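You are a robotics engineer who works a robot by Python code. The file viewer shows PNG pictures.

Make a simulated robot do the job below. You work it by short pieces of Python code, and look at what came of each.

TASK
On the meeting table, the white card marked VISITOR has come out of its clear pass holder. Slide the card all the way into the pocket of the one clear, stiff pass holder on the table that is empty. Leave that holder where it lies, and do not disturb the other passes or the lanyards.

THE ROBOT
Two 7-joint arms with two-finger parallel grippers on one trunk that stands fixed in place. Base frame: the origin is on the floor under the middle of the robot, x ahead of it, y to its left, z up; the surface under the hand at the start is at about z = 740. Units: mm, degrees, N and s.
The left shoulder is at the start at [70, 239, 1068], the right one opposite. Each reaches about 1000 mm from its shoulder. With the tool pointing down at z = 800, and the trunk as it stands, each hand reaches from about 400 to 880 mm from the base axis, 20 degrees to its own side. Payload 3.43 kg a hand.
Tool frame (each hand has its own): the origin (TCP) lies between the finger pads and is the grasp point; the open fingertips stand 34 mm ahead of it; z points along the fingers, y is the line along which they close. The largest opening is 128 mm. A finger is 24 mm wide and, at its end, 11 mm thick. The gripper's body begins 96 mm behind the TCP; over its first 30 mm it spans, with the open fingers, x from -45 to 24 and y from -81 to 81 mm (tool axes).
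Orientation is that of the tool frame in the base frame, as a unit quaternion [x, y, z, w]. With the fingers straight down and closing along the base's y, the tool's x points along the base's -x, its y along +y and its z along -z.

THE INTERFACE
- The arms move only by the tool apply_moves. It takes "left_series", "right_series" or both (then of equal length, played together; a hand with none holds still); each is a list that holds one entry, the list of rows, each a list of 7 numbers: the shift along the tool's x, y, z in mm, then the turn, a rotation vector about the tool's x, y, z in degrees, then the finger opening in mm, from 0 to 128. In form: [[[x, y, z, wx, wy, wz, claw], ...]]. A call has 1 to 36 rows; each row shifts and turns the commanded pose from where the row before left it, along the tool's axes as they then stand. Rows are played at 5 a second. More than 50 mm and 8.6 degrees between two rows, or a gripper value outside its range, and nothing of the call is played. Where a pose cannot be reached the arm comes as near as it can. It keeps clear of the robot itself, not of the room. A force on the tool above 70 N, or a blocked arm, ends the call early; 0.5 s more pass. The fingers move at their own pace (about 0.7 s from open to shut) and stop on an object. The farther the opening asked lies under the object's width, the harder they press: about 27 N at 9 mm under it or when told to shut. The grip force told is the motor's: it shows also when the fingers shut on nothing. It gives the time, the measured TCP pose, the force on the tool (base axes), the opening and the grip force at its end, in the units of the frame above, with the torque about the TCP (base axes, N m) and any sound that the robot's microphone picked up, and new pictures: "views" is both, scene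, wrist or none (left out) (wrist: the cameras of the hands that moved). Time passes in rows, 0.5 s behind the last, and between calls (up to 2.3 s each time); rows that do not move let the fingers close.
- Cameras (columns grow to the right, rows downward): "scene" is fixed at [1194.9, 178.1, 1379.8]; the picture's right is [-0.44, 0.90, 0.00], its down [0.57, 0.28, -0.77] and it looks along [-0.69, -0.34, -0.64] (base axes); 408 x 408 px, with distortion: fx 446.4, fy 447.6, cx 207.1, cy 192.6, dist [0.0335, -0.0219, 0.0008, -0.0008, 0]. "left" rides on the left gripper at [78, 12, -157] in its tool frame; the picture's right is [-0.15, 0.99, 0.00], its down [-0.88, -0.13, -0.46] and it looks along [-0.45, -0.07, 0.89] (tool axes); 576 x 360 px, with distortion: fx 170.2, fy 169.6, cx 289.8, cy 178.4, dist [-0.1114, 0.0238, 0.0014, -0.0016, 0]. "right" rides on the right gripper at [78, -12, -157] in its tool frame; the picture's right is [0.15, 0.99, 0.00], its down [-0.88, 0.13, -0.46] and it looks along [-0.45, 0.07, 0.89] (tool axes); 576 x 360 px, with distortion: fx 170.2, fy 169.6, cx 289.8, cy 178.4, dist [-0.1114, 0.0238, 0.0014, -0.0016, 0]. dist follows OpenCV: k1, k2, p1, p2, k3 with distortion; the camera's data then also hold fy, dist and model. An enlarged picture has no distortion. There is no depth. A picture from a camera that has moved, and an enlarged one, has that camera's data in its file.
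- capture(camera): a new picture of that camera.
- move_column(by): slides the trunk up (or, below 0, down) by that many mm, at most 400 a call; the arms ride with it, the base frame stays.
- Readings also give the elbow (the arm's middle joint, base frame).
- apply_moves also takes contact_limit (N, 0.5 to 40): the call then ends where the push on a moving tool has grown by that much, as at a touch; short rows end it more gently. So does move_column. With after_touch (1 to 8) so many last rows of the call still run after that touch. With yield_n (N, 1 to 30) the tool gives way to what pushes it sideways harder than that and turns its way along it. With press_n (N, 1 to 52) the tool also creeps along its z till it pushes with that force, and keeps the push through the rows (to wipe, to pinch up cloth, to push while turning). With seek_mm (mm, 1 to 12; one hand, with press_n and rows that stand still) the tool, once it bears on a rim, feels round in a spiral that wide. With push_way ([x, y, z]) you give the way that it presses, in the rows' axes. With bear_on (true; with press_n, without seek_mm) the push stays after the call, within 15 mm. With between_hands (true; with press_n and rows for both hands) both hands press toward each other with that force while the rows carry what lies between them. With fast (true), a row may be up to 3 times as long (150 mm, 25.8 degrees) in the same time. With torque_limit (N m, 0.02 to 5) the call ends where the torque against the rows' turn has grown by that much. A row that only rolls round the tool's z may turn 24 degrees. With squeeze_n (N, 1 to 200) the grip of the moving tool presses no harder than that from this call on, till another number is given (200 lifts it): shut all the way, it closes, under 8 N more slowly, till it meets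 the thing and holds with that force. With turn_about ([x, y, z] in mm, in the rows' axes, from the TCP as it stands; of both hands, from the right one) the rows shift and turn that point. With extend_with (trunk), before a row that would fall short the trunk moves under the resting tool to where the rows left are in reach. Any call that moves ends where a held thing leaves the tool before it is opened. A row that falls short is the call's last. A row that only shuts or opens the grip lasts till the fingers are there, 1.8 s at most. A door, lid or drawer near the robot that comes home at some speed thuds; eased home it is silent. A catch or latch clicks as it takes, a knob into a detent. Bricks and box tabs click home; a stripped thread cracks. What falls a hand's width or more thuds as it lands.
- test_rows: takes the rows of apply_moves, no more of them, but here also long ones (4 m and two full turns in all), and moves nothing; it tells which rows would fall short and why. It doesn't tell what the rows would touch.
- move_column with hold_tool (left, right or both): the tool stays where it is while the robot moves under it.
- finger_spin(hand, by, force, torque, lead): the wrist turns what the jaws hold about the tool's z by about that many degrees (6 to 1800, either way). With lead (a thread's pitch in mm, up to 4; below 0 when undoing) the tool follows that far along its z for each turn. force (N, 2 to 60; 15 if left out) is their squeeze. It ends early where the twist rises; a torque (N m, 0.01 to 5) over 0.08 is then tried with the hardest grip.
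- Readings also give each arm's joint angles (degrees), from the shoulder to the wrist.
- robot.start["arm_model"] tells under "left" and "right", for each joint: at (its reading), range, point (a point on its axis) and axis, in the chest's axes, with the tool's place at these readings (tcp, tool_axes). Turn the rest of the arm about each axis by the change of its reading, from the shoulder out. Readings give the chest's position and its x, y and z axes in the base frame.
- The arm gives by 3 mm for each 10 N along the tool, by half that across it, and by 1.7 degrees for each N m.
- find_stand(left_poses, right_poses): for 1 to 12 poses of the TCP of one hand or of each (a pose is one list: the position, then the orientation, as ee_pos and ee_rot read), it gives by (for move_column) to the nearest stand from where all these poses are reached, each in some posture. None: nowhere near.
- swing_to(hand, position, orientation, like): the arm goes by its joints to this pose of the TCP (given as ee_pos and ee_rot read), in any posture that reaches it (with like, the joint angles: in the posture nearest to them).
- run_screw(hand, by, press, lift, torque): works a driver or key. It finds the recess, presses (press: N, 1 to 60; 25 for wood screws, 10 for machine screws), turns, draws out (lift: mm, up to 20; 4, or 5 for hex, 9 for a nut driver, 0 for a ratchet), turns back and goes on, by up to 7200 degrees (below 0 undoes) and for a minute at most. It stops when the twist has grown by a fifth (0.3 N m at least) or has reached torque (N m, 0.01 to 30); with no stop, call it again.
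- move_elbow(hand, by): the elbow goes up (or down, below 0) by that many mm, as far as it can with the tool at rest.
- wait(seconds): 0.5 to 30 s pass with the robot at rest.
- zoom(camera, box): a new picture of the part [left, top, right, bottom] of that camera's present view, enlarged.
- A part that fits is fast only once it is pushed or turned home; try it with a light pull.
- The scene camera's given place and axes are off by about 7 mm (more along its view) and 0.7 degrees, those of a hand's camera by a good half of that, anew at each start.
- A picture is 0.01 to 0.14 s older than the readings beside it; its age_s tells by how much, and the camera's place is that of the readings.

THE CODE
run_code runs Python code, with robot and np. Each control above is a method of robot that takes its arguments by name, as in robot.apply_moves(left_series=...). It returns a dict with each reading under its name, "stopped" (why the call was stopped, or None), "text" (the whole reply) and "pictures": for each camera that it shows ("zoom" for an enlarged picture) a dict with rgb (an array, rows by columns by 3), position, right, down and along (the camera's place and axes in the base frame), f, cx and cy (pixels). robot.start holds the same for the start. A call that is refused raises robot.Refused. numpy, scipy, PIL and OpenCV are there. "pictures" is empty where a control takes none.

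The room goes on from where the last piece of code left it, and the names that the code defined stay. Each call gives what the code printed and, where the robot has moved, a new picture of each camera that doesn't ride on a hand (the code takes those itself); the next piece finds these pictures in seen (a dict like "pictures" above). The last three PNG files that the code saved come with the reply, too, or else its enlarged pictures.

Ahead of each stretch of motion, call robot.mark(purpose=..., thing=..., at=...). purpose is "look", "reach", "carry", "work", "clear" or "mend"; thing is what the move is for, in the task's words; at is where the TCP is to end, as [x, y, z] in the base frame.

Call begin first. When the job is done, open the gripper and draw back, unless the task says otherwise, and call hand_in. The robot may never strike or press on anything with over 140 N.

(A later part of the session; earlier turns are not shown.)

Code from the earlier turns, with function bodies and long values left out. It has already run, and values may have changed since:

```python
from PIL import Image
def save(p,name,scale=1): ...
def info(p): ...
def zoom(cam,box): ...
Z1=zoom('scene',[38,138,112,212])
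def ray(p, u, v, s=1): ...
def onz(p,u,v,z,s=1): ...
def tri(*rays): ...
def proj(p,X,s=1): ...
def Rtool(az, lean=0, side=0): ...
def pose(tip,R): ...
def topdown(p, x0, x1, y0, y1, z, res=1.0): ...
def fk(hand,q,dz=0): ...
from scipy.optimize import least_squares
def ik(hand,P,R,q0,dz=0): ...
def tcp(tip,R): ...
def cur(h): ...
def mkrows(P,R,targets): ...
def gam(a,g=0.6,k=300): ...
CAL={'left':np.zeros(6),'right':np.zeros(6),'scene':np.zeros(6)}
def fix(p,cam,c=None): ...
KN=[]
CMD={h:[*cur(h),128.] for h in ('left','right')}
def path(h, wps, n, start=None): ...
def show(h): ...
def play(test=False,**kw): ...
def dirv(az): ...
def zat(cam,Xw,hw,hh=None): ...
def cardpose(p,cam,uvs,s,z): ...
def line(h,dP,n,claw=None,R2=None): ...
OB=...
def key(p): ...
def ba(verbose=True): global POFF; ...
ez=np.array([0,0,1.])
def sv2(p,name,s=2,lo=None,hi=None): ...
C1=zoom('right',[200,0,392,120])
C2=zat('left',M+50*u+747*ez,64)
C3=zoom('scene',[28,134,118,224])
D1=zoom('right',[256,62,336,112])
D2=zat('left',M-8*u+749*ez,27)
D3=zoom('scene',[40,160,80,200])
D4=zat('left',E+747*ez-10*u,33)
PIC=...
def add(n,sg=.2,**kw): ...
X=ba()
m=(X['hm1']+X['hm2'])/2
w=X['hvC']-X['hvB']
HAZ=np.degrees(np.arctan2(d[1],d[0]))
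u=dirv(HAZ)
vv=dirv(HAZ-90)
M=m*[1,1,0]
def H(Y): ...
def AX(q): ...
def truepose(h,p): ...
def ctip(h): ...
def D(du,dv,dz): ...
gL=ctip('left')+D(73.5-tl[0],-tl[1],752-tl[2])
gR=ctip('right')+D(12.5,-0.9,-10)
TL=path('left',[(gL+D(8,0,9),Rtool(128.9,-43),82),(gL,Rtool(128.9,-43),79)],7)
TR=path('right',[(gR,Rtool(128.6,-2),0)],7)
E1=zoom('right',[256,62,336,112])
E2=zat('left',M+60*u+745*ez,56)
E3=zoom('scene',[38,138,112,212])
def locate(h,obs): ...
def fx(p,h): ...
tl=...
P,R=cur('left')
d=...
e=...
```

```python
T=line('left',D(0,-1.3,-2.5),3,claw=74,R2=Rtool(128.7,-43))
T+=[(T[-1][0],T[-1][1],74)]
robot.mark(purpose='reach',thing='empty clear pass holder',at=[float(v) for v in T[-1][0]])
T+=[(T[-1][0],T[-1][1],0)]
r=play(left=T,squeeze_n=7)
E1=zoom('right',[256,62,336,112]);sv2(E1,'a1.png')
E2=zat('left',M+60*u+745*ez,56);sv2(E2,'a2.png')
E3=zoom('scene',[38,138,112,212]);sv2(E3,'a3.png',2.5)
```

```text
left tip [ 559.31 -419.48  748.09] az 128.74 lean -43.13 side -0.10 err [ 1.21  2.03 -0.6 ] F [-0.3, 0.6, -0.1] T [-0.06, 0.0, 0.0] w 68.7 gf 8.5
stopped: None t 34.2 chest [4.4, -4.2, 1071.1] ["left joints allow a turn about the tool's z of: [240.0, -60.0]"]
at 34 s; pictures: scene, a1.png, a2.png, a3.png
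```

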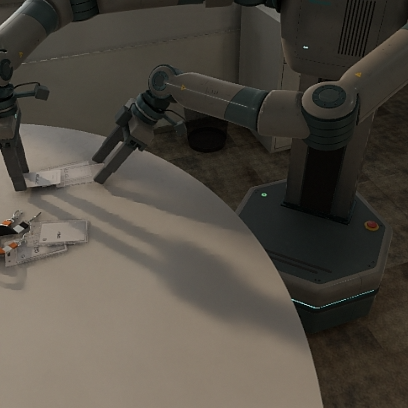

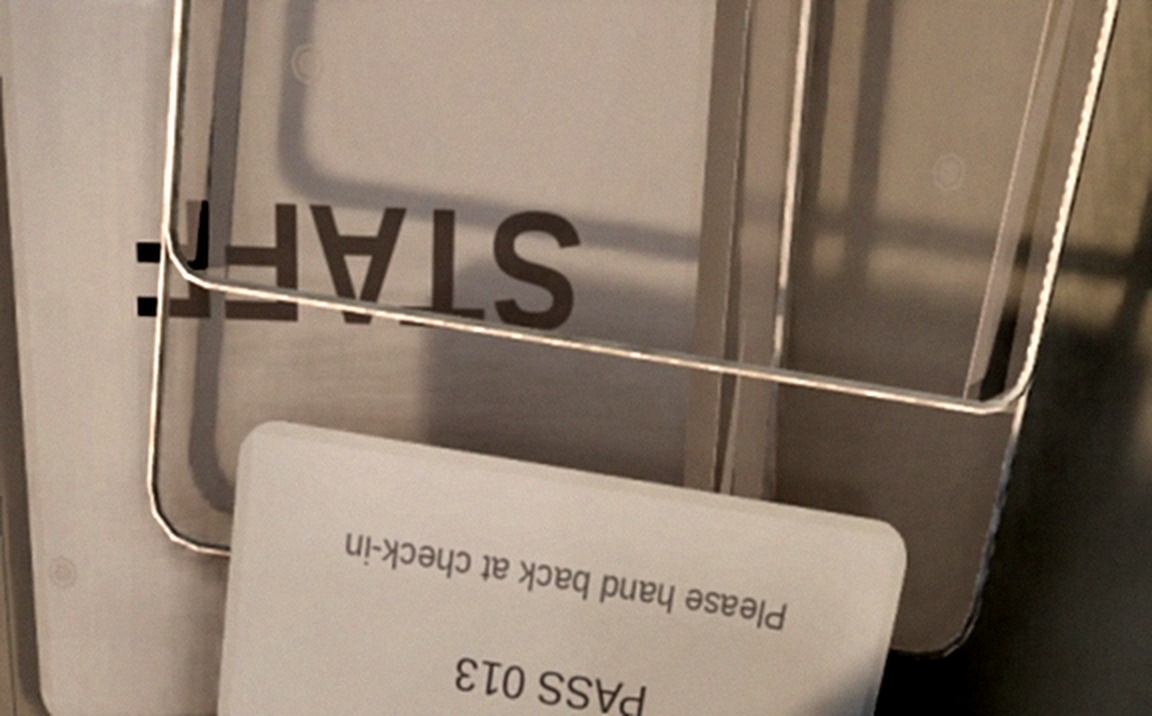

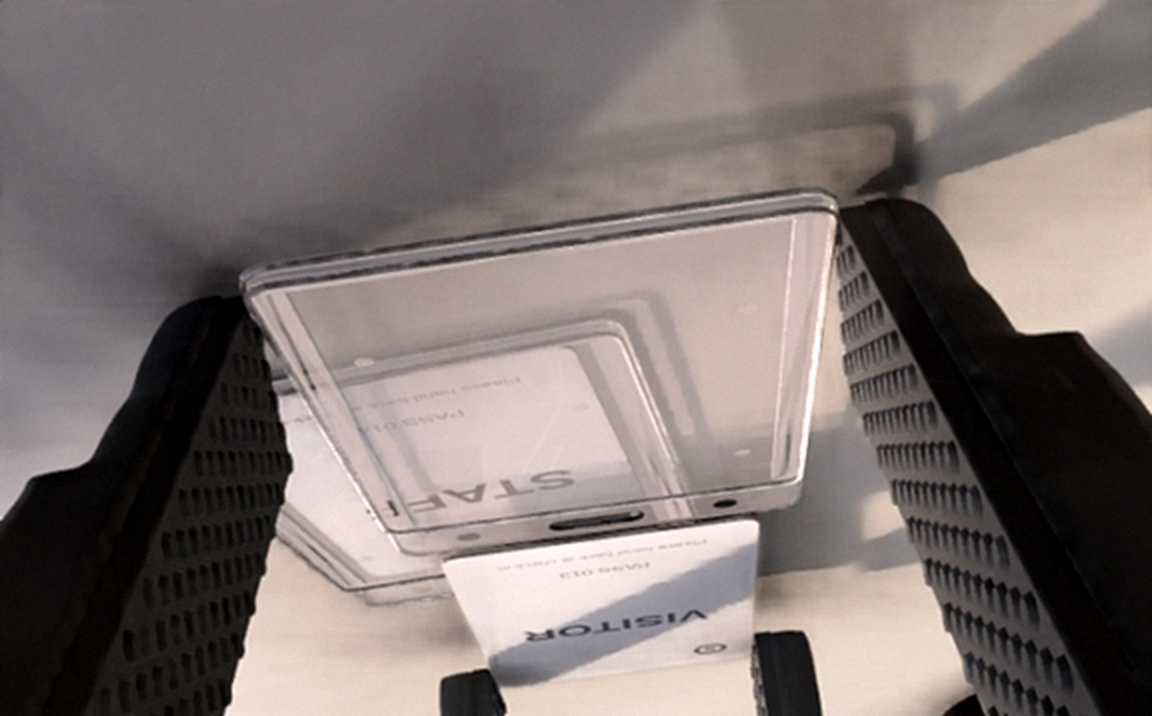

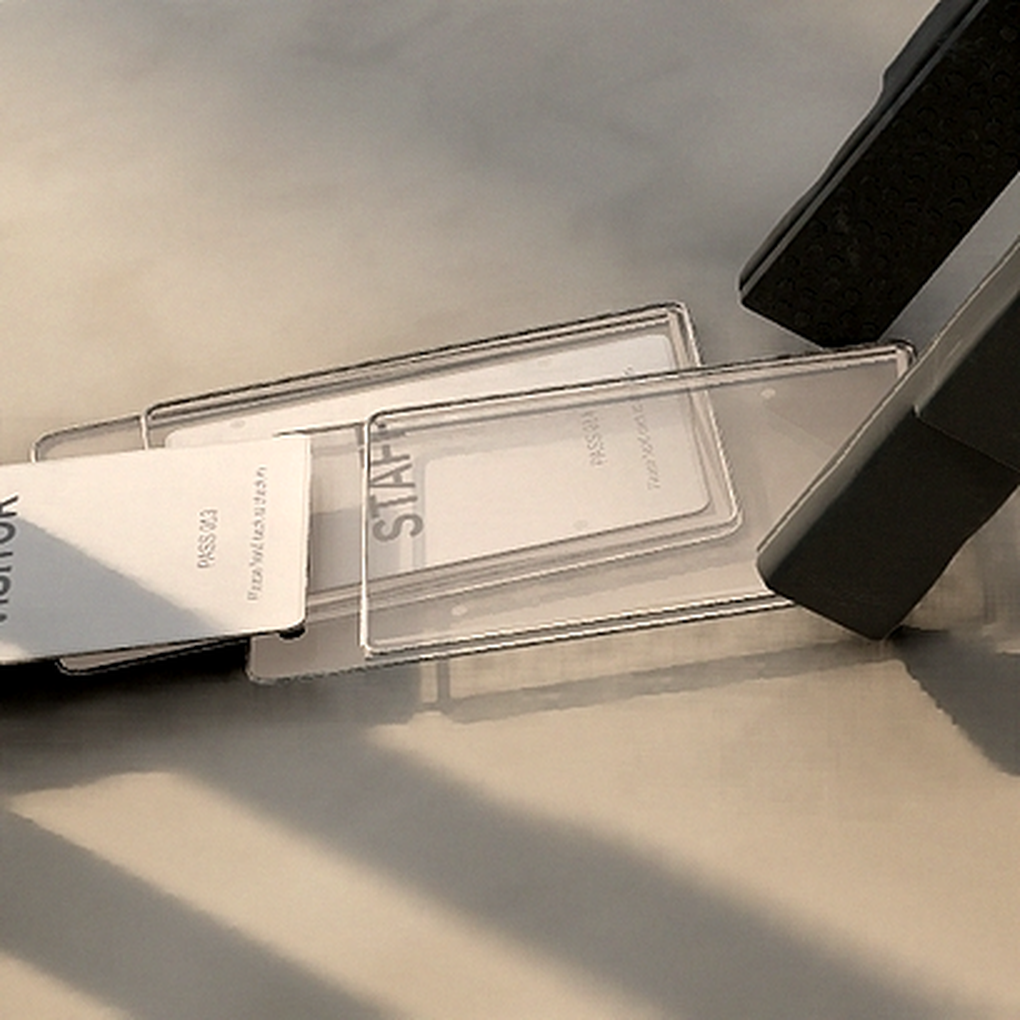

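```python
robot.mark(purpose='work',thing='white card marked VISITOR into the pass holder',at=[float(v) for v in M-14*u+778*ez])
T=line('right',D(4.5,0,-4.3),4,R2=Rtool(128.6,-2,-0.1))
r=play(right=T)
def look(lu=0,box=[256,62,336,112]):
    global E1,E2,E3
    E1=zoom('right',box);sv2(E1,'a1.png')
    E2=zat('left',M+lu*u+745*ez,30);sv2(E2,'a2.png')
    E3=zoom('scene',[40,160,80,200]);sv2(E3,'a3.png',2.5)
look()
```

```text
right tip [ 657.36 -544.77  747.92] az 128.56 lean -1.74 side 0.18 err [-2.18  0.58  2.22] F [-0.3, 0.6, 0.3] T [0.0, 0.01, 0.05] w 53.6 gf 6.8
stopped: None t 35.4 chest [4.3, -4.2, 1071.1] ["right joints allow a turn about the tool's z of: [280.0, -50.0]"]
at 35 s; pictures: scene, a1.png, a2.png, a3.png
```

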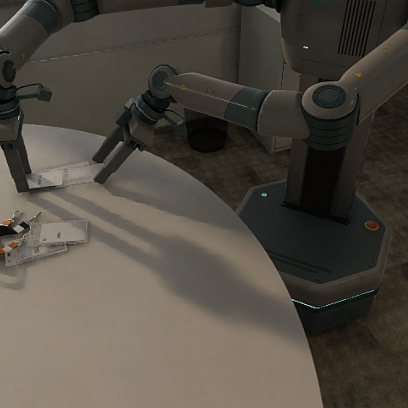

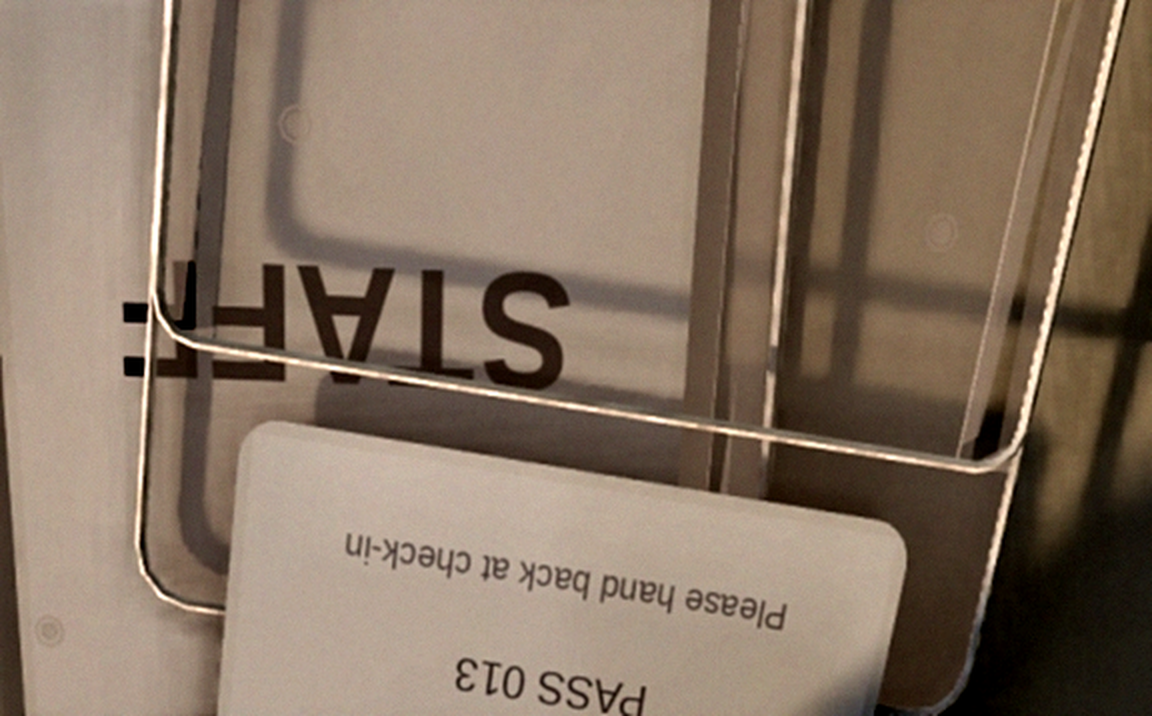

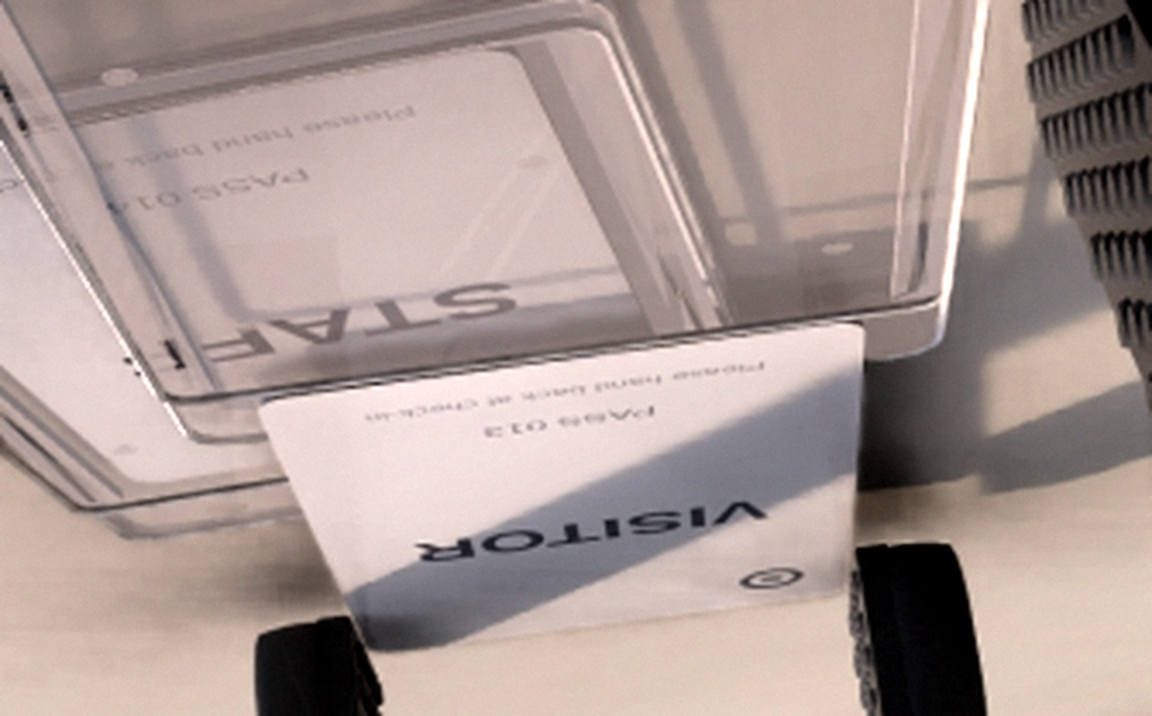

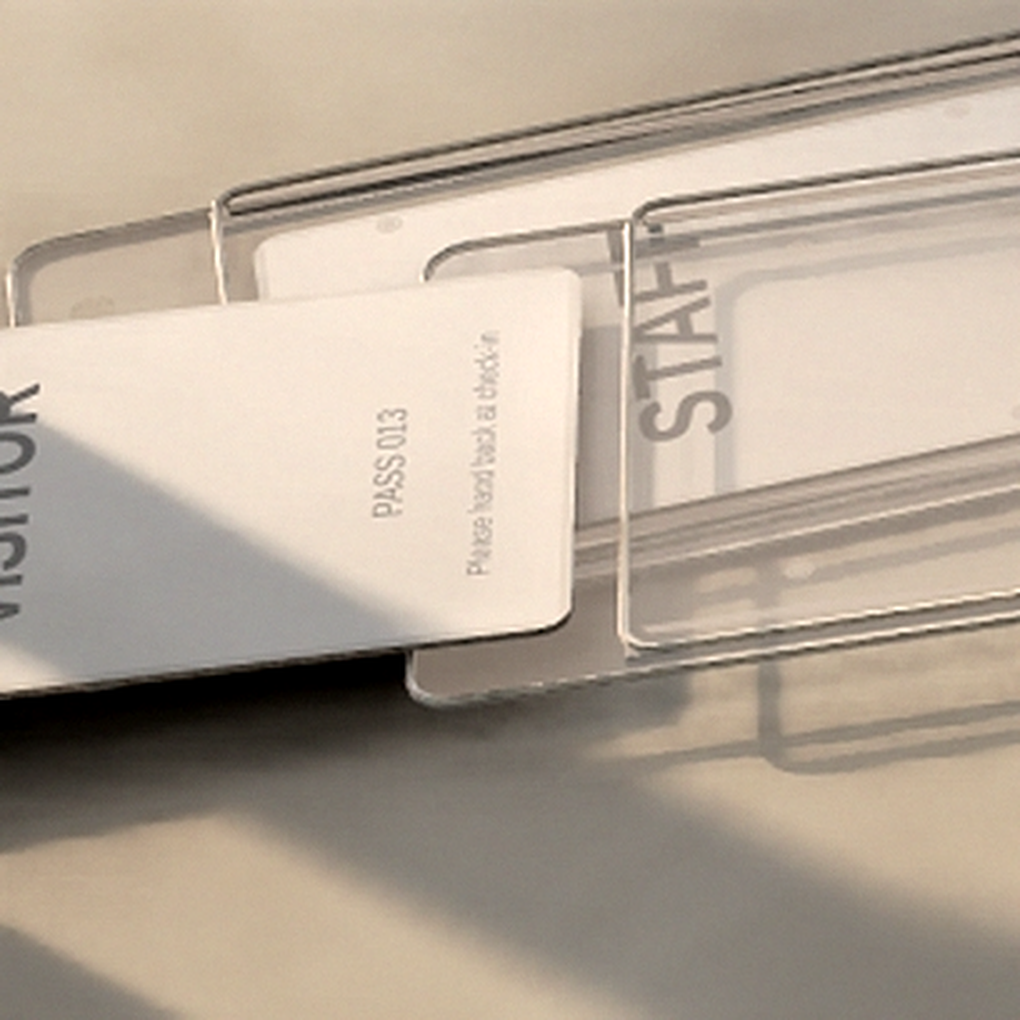

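```python
XO={k:v.copy() for k,v in X.items()}
for n in ('hn1','hn4','hm1','hm2','ht1','ht2'): X[n]=XO[n]+D(-0.4,-1.1,0)
for n in ('hn2','hn3'): X[n]=XO[n]+D(-0.3,-0.9,0)
def loc2(h,obs):
    def f(o):
        r=list(o/np.array([1.5,1.5,1.5,.15,.15,.15]))
        for p,n,uv,s in obs:
            q=fix(p,h,CAL[h]+o);Y=X[n];r+=list((proj(q,Y,s)-uv)/s/p['f']*((Y-q['position'])@q['along'])/.1)
        return np.array(r)
    s=least_squares(f,np.zeros(6));POFF[key(obs[0][0])]=s.x;print(h,s.x,s.fun[6:]*.1)
loc2('left',[(E2,'s1',(124,450),2),(E2,'s2',(535,160),2),(E2,'hn1',(836,248),2),(E2,'hn2',(119,76),2)])
loc2('right',[(E1,'s1',(49,630),2),(E1,'hn1',(940,231),2),(E1,'hn4',(295,123),2)])
def T3(a,b,c):
    rs=[ray(fx(p,h),*uv,s) for p,h,uv,s in ((E1,'right',a,2),(E2,'left',b,2),(E3,'scene',c,2.5)) if uv is not None]
    Y,e=tri(*rs);print(H(Y),e);return H(Y)
T3((241,417),(255,402),(583,265));T3((911,523),(864,320),(572,622));T3((940,231),(836,248),(799,569));T3((152,334),(163,403),(627,199));T3((1017,471),(938,303),(623,647));T3((49,630),(124,450),(388,223))
```

```text
left [ 0.18  0.55 -0.23 -0.06  0.12 -0.15] [ 0.03  0.02 -0.09  0.16  0.06 -0.13  0.   -0.05]
right [-0.68 -1.01 -0.08  0.06  0.1  -0.1 ] [ 0.04 -0.1   0.09 -0.06 -0.13  0.15]
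[ -4.88 -27.72 744.37] [0.27, 0.14, 0.29]
[ -4.98  25.84 744.22] [0.15, 0.13, 0.08]
[ 14.65  23.23 744.47] [0.11, 0.03, 0.12]
[ -0.43 -35.1  745.27] [0.13, 0.3, 0.36]
[ -0.2   32.39 745.44] [0.48, 0.43, 0.16]
[-22.98 -42.66 741.37] [0.03, 0.04, 0.06]
at 35 s; pictures: none, as the robot has not moved
```

```python
def seq(h,*steps):
    sv=CMD[h];T=[]
    for st in steps:
        T+=line(h,*st);CMD[h]=list(T[-1])
    CMD[h]=sv;return T
T=seq('right',(D(1.5,-0.2,-0.7),2),(D(11,0,0),6))
r=play(right=T,contact_limit=2.5)
look()
```

```text
right tip [ 649.96 -534.17  744.12] az 128.56 lean -1.74 side 0.18 err [-1.58  1.57 -0.88] F [0.4, -0.2, -0.3] T [-0.01, -0.05, -0.02] w 53.6 gf 7.3
stopped: None t 37.5 chest [5.5, -4.7, 1074.7] ["right joints allow a turn about the tool's z of: [280.0, -60.0]"]
at 37 s; pictures: scene, a1.png, a2.png, a3.png
```

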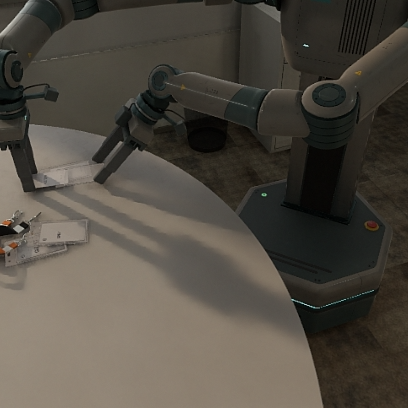

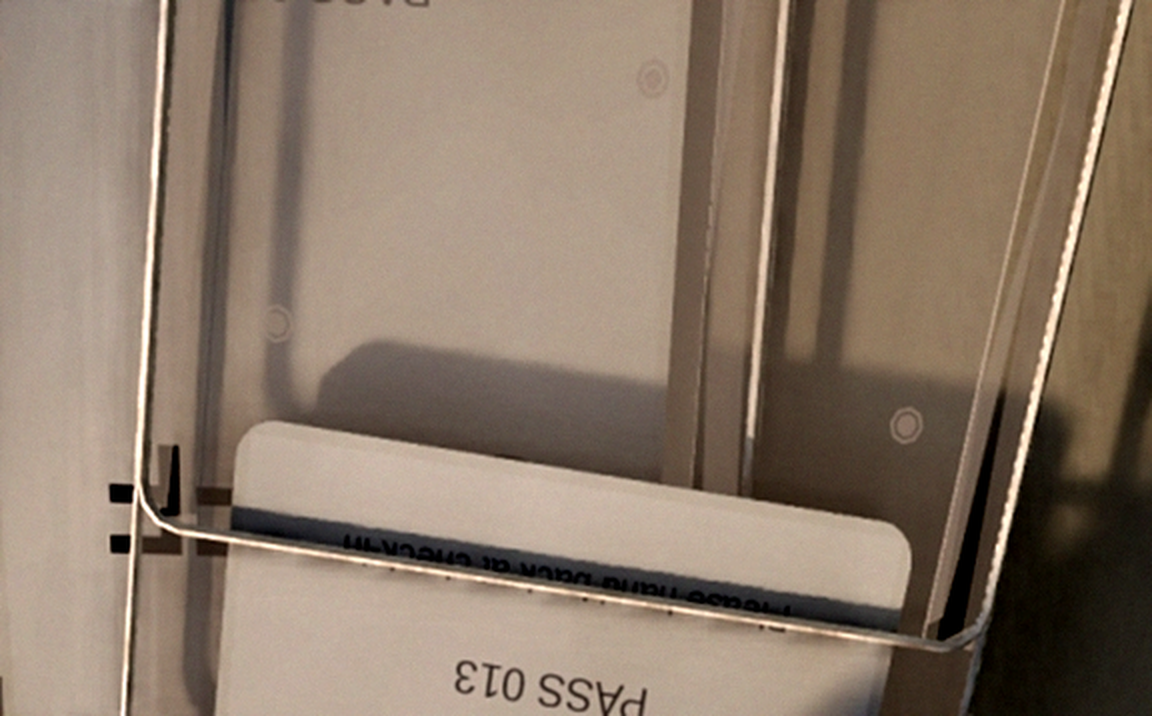

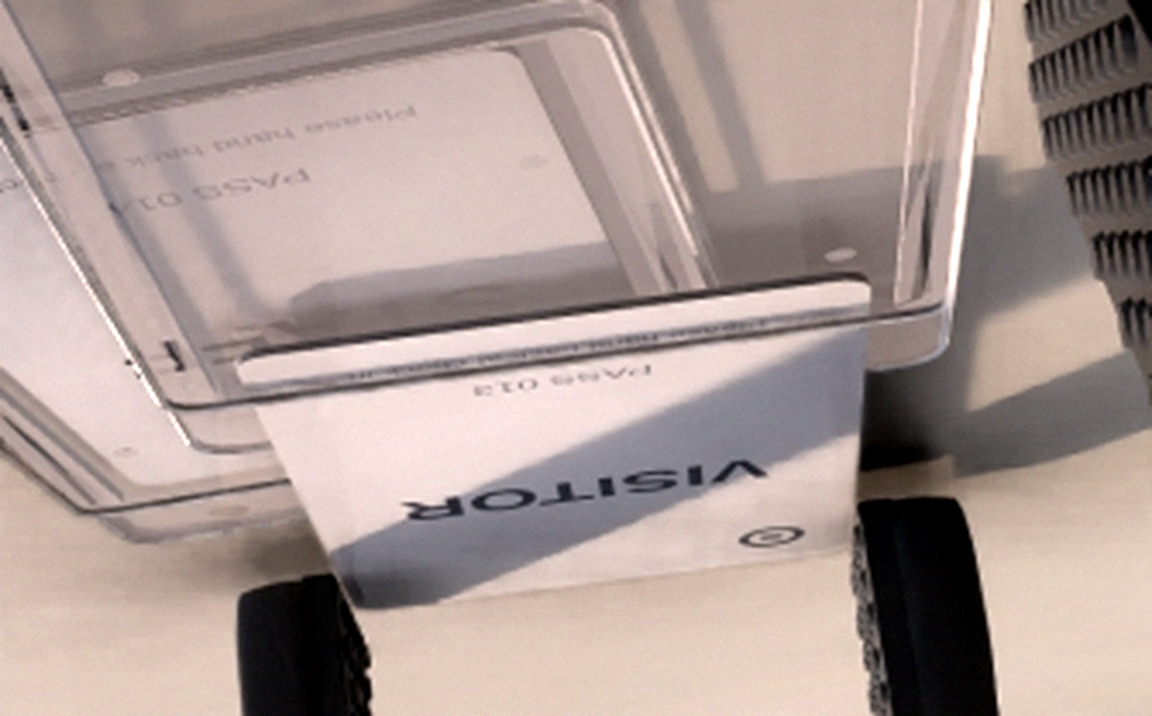

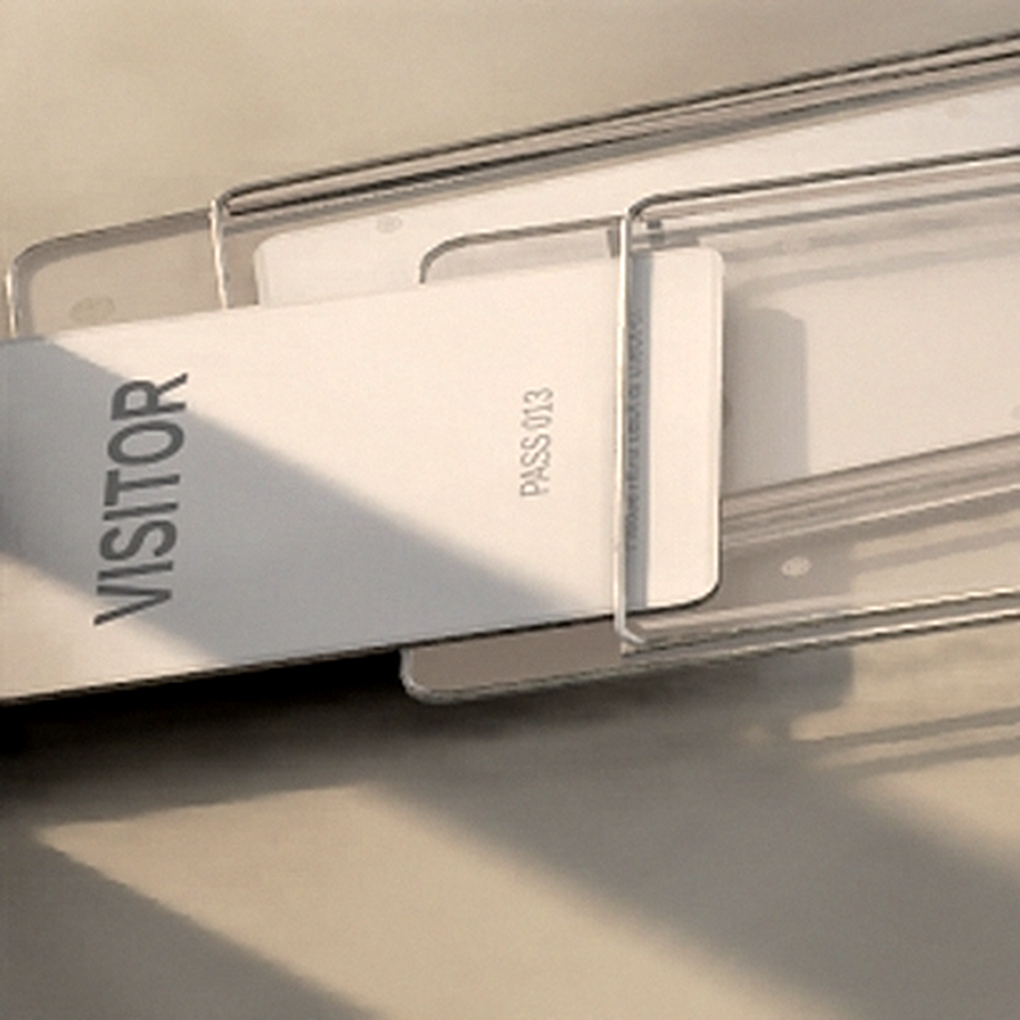

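```python
E4=zoom('right',[252,130,322,174]);Image.fromarray(gam(E4['rgb'])).resize((1152,716),Image.LANCZOS).save('a1.png')
for n in ('hn1','hn4','hm1','hm2','ht1','ht2'): X[n]=XO[n]+D(-0.7,-1.1,0.3)
loc2('left',[(E2,'s1',(124,451),2),(E2,'s2',(535,162),2),(E2,'hn2',(121,77),2)])
loc2('right',[(E1,'s2',(652,78),2),(E1,'hn1',(905,425),2),(E1,'hn4',(277,324),2)])
T3((238,417),(234,362),(725,245));T3((915,523),(868,280),(719,599));T3((905,425),(840,255),(795,567));T3((138,523),(164,411),(625,195));T3((981,652),(943,310),(620,643))
Y,e=tri(ray(fx(E4,'right'),812,548,2),ray(fx(E2,'left'),771,537,2));print('logo',H(Y),e)
print(H(truepose('right',E1)[0]),H(ctip('right')))
show('left')
E5=zat('left',M-70*u+745*ez,22);sv2(E5,'a2.png')
E6=zoom('scene',[18,160,58,200]);sv2(E6,'a3.png',2.5)
```

```text
left [-0.25  0.09 -0.37 -0.16  0.22 -0.07] [ 0.08  0.04 -0.03  0.02 -0.05 -0.06]
right [-1.55 -1.64 -1.2   0.11  0.02 -0.13] [ 0.18 -0.13 -0.15 -0.06 -0.04  0.18]
[  7.81 -27.71 744.65] [0.41, 0.31, 0.46]
[  7.73  25.92 744.86] [0.11, 0.31, 0.35]
[ 14.38  23.44 745.  ] [0.11, 0.08, 0.15]
[ -0.69 -35.21 745.76] [0.2, 0.27, 0.32]
[ -0.46  32.62 746.1 ] [0.5, 0.39, 0.24]
logo [-68.76  17.26 745.14] [0.12, 0.12]
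[-70.51  -2.71 744.23] [-75.01  -0.47 745.  ]
left tip [ 559.33 -419.61  748.07] az 128.82 lean -43.08 side 0.04 err [ 1.31  1.93 -0.6 ] F [-0.6, -0.3, 0.3] T [0.01, 0.01, -0.03] w 68.7 gf 8.4
at 37 s; pictures: a1.png, a2.png, a3.png
```

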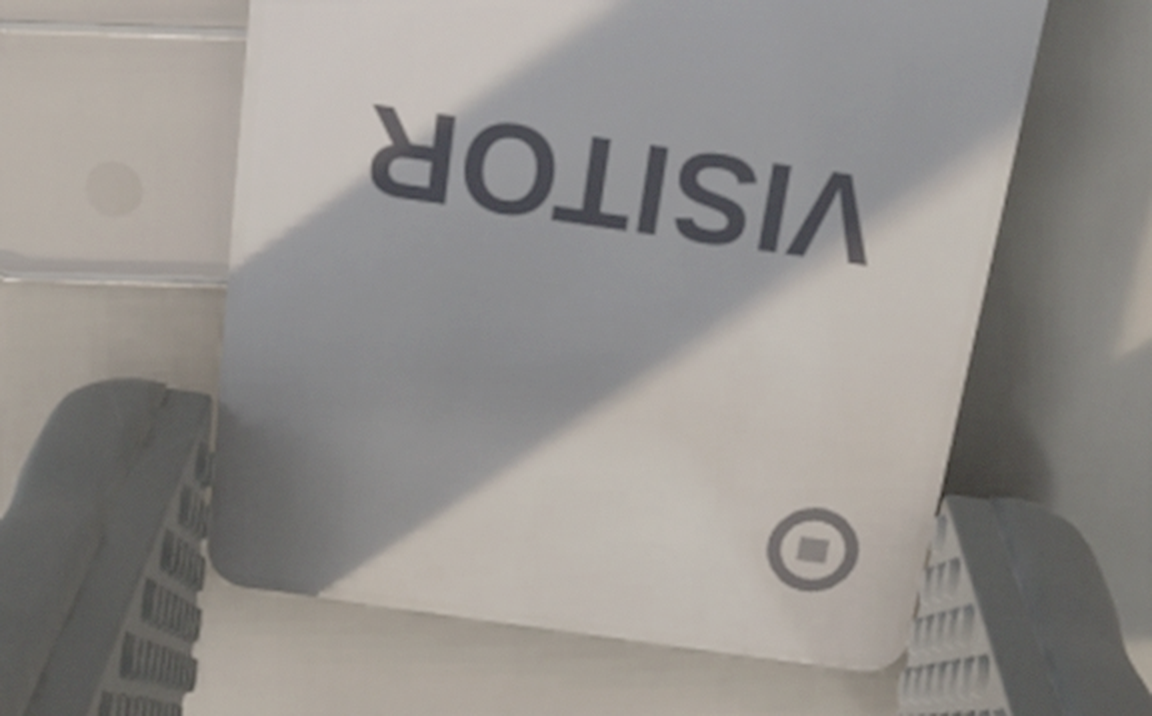

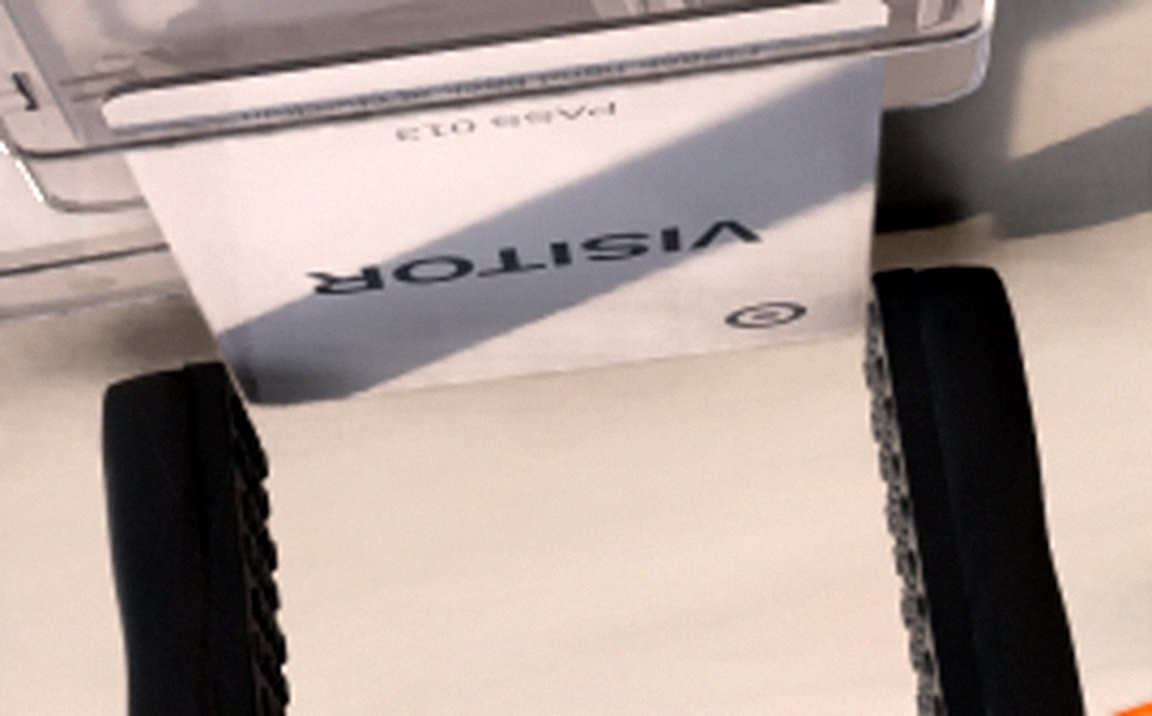

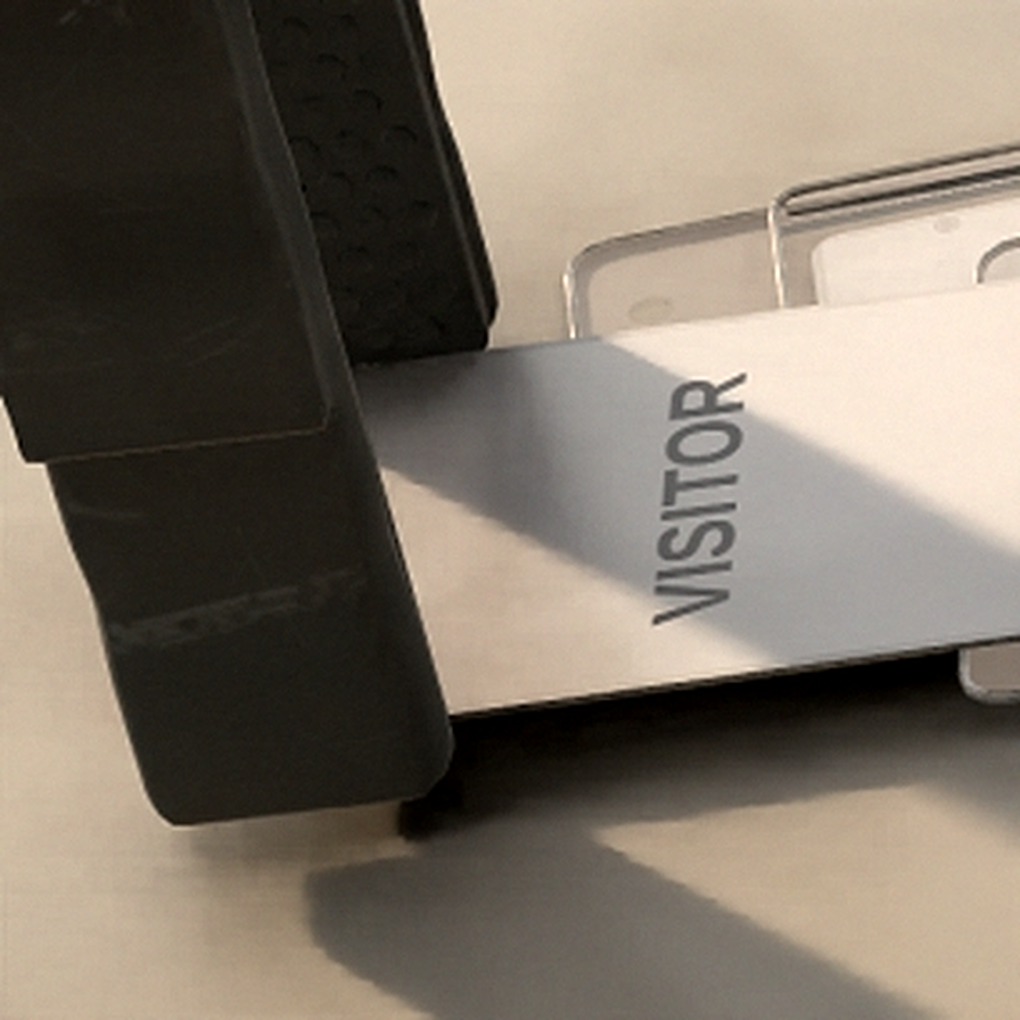

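```python
T=seq('right',(D(36,0.3,0.3),10))
r=play(right=T,contact_limit=5);show('left')
def look2():
    global E1,E2,E3
    E1=zoom('right',[215,72,375,172]);sv2(E1,'a1.png')
    E2=zat('left',M+10*u+745*ez,34);sv2(E2,'a2.png')
    E3=zoom('scene',[38,138,112,212]);sv2(E3,'a3.png',2.5)
look2()
```

```text
right tip [ 635.37 -515.6   747.02] az 128.41 lean -2.00 side -0.08 err [ 5.98 -8.05  1.72] F [-0.1, 0.4, -0.3] T [0.01, 0.02, 0.03] w 41.5 gf 0.1
stopped: stopped in row 7 (right hand): the held thing left the tool; the commanded pose is now the measured one t 39.3 chest [5.6, -4.6, 1074.7] ["right joints allow a turn about the tool's z of: [280.0, -60.0]", 'stopped in row 7 (right hand): the held thing left the tool; the commanded pose is now the measured one']
left tip [ 559.43 -419.51  748.17] az 128.82 lean -43.08 side 0.04 err [ 1.41  2.03 -0.5 ] F [0.0, 0.9, 0.3] T [0.02, 0.01, 0.05] w 68.7 gf 7.6
at 41 s; pictures: scene, a1.png, a2.png, a3.png
```

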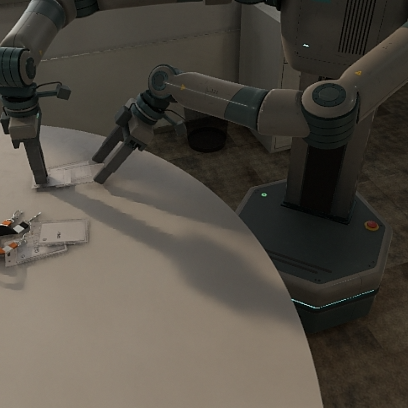

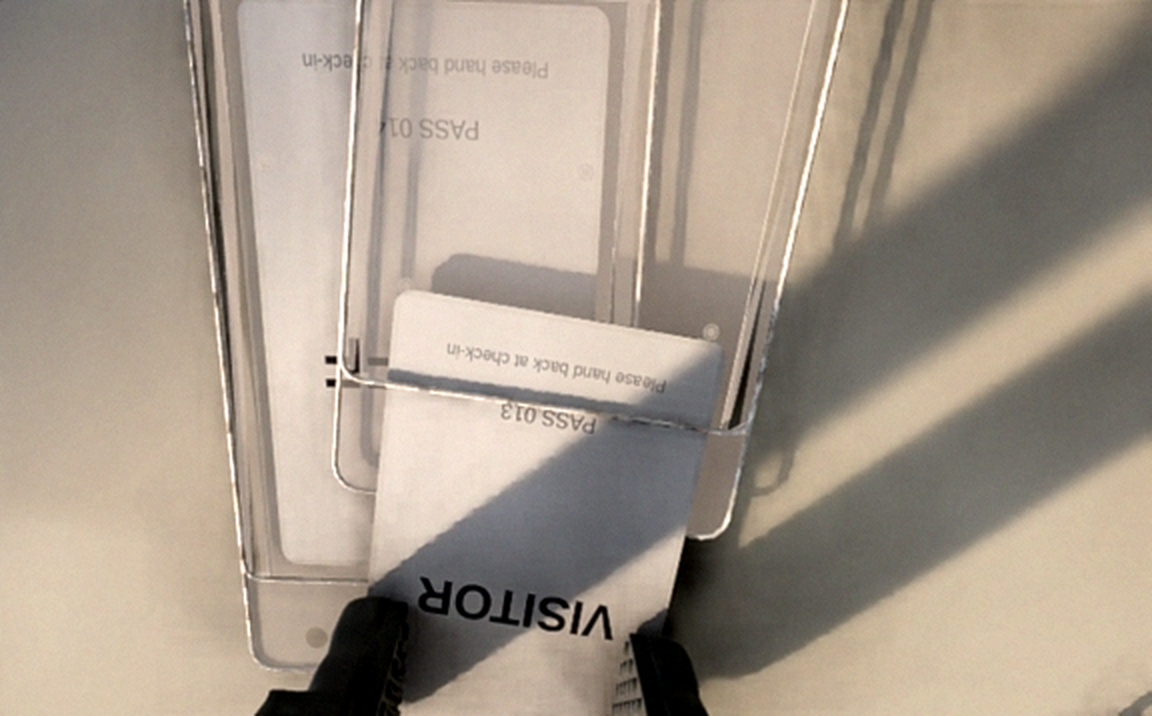

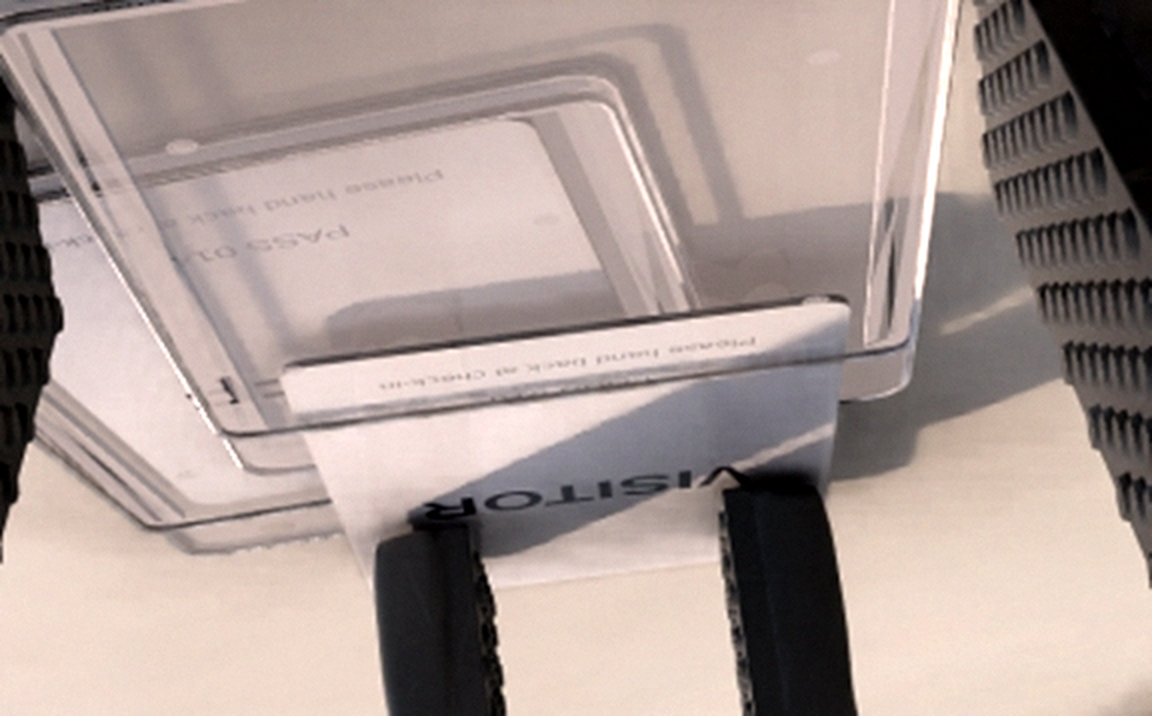

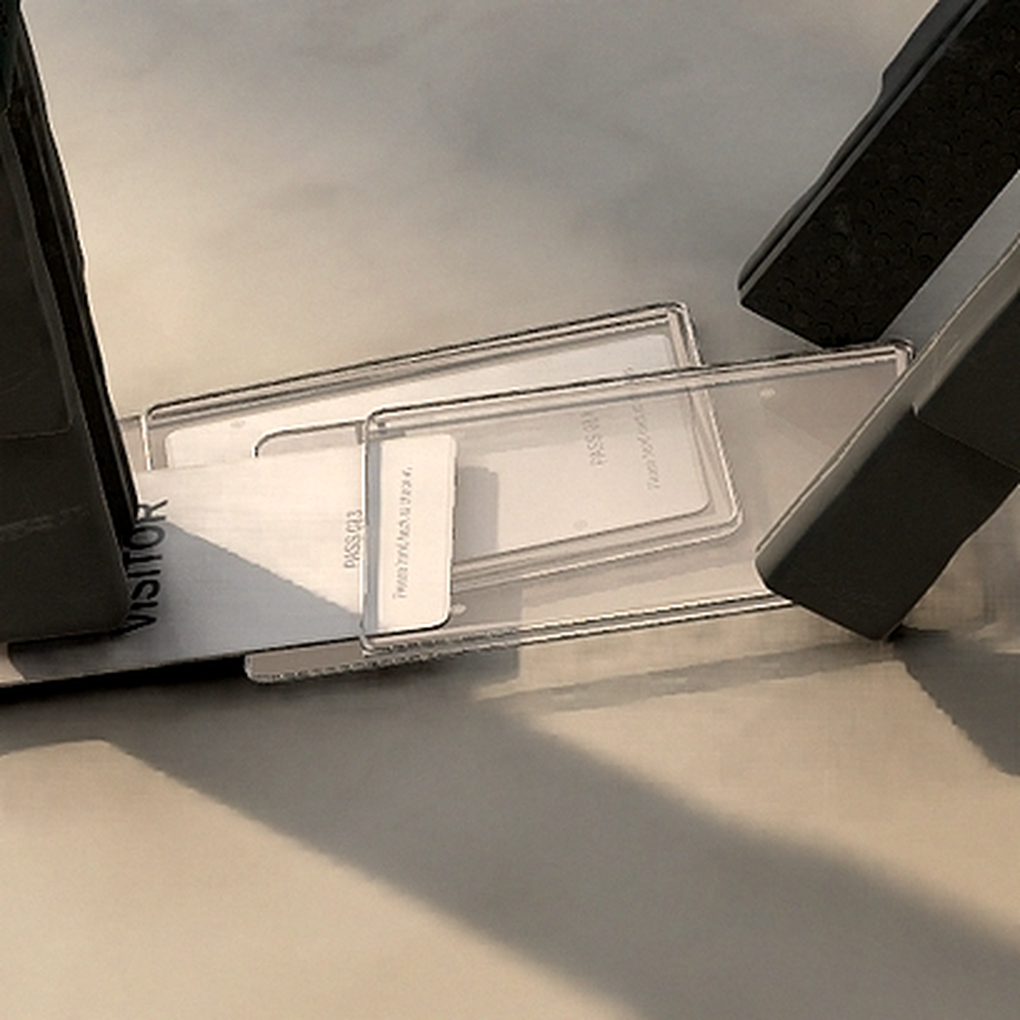

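```python
CMD['right']=[*cur('right'),41.5]
loc2('left',[(E2,'s1',(187,473),2),(E2,'s2',(546,219),2),(E2,'hn2',(181,147),2),(E2,'hn3',(823,57),2)])
loc2('right',[(E1,'s2',(586,171),2),(E1,'s3',(266,163),2),(E1,'hn1',(711,331),2),(E1,'hn4',(405,284),2)])
T3((406,602),(469,529),None);T3((630,634),(722,489),None)
T3((395,288),(277,370),(458,432));T3((726,342),(851,301),(451,626));T3((711,331),(816,301),(458,609))
print(H(ctip('right')),H(truepose('right',E1)[0]))
E4=zoom('right',[245,140,335,196]);sv2(E4,'a1.png')
E5=zat('left',M+15*u+23*vv+745*ez,12);sv2(E5,'a2.png')
E6=zoom('right',[298,108,330,128]);sv2(E6,'a3.png')
```

```text
left [ 0.48 -0.78 -0.95 -0.33  0.08 -0.17] [ 0.01  0.03  0.02  0.2   0.03 -0.05 -0.06 -0.19]
right [-0.09 -0.8  -1.3   0.1  -0.12  0.12] [ 0.1  -0.06  0.06 -0.39 -0.17 -0.14  0.01  0.58]
[-37.48 -17.77 747.38] [3.43, 3.43]
[-38.08  16.57 746.71] [2.86, 2.86]
[ 14.12 -27.07 744.5 ] [0.35, 0.13, 0.36]
[ 13.02  26.63 744.55] [0.38, 0.37, 0.4]
[ 14.4   23.48 744.98] [0.16, 0.07, 0.15]
[-49.03  -0.58 747.02] [-47.43  -1.31 747.61]
at 42 s; pictures: a1.png, a2.png, a3.png
```

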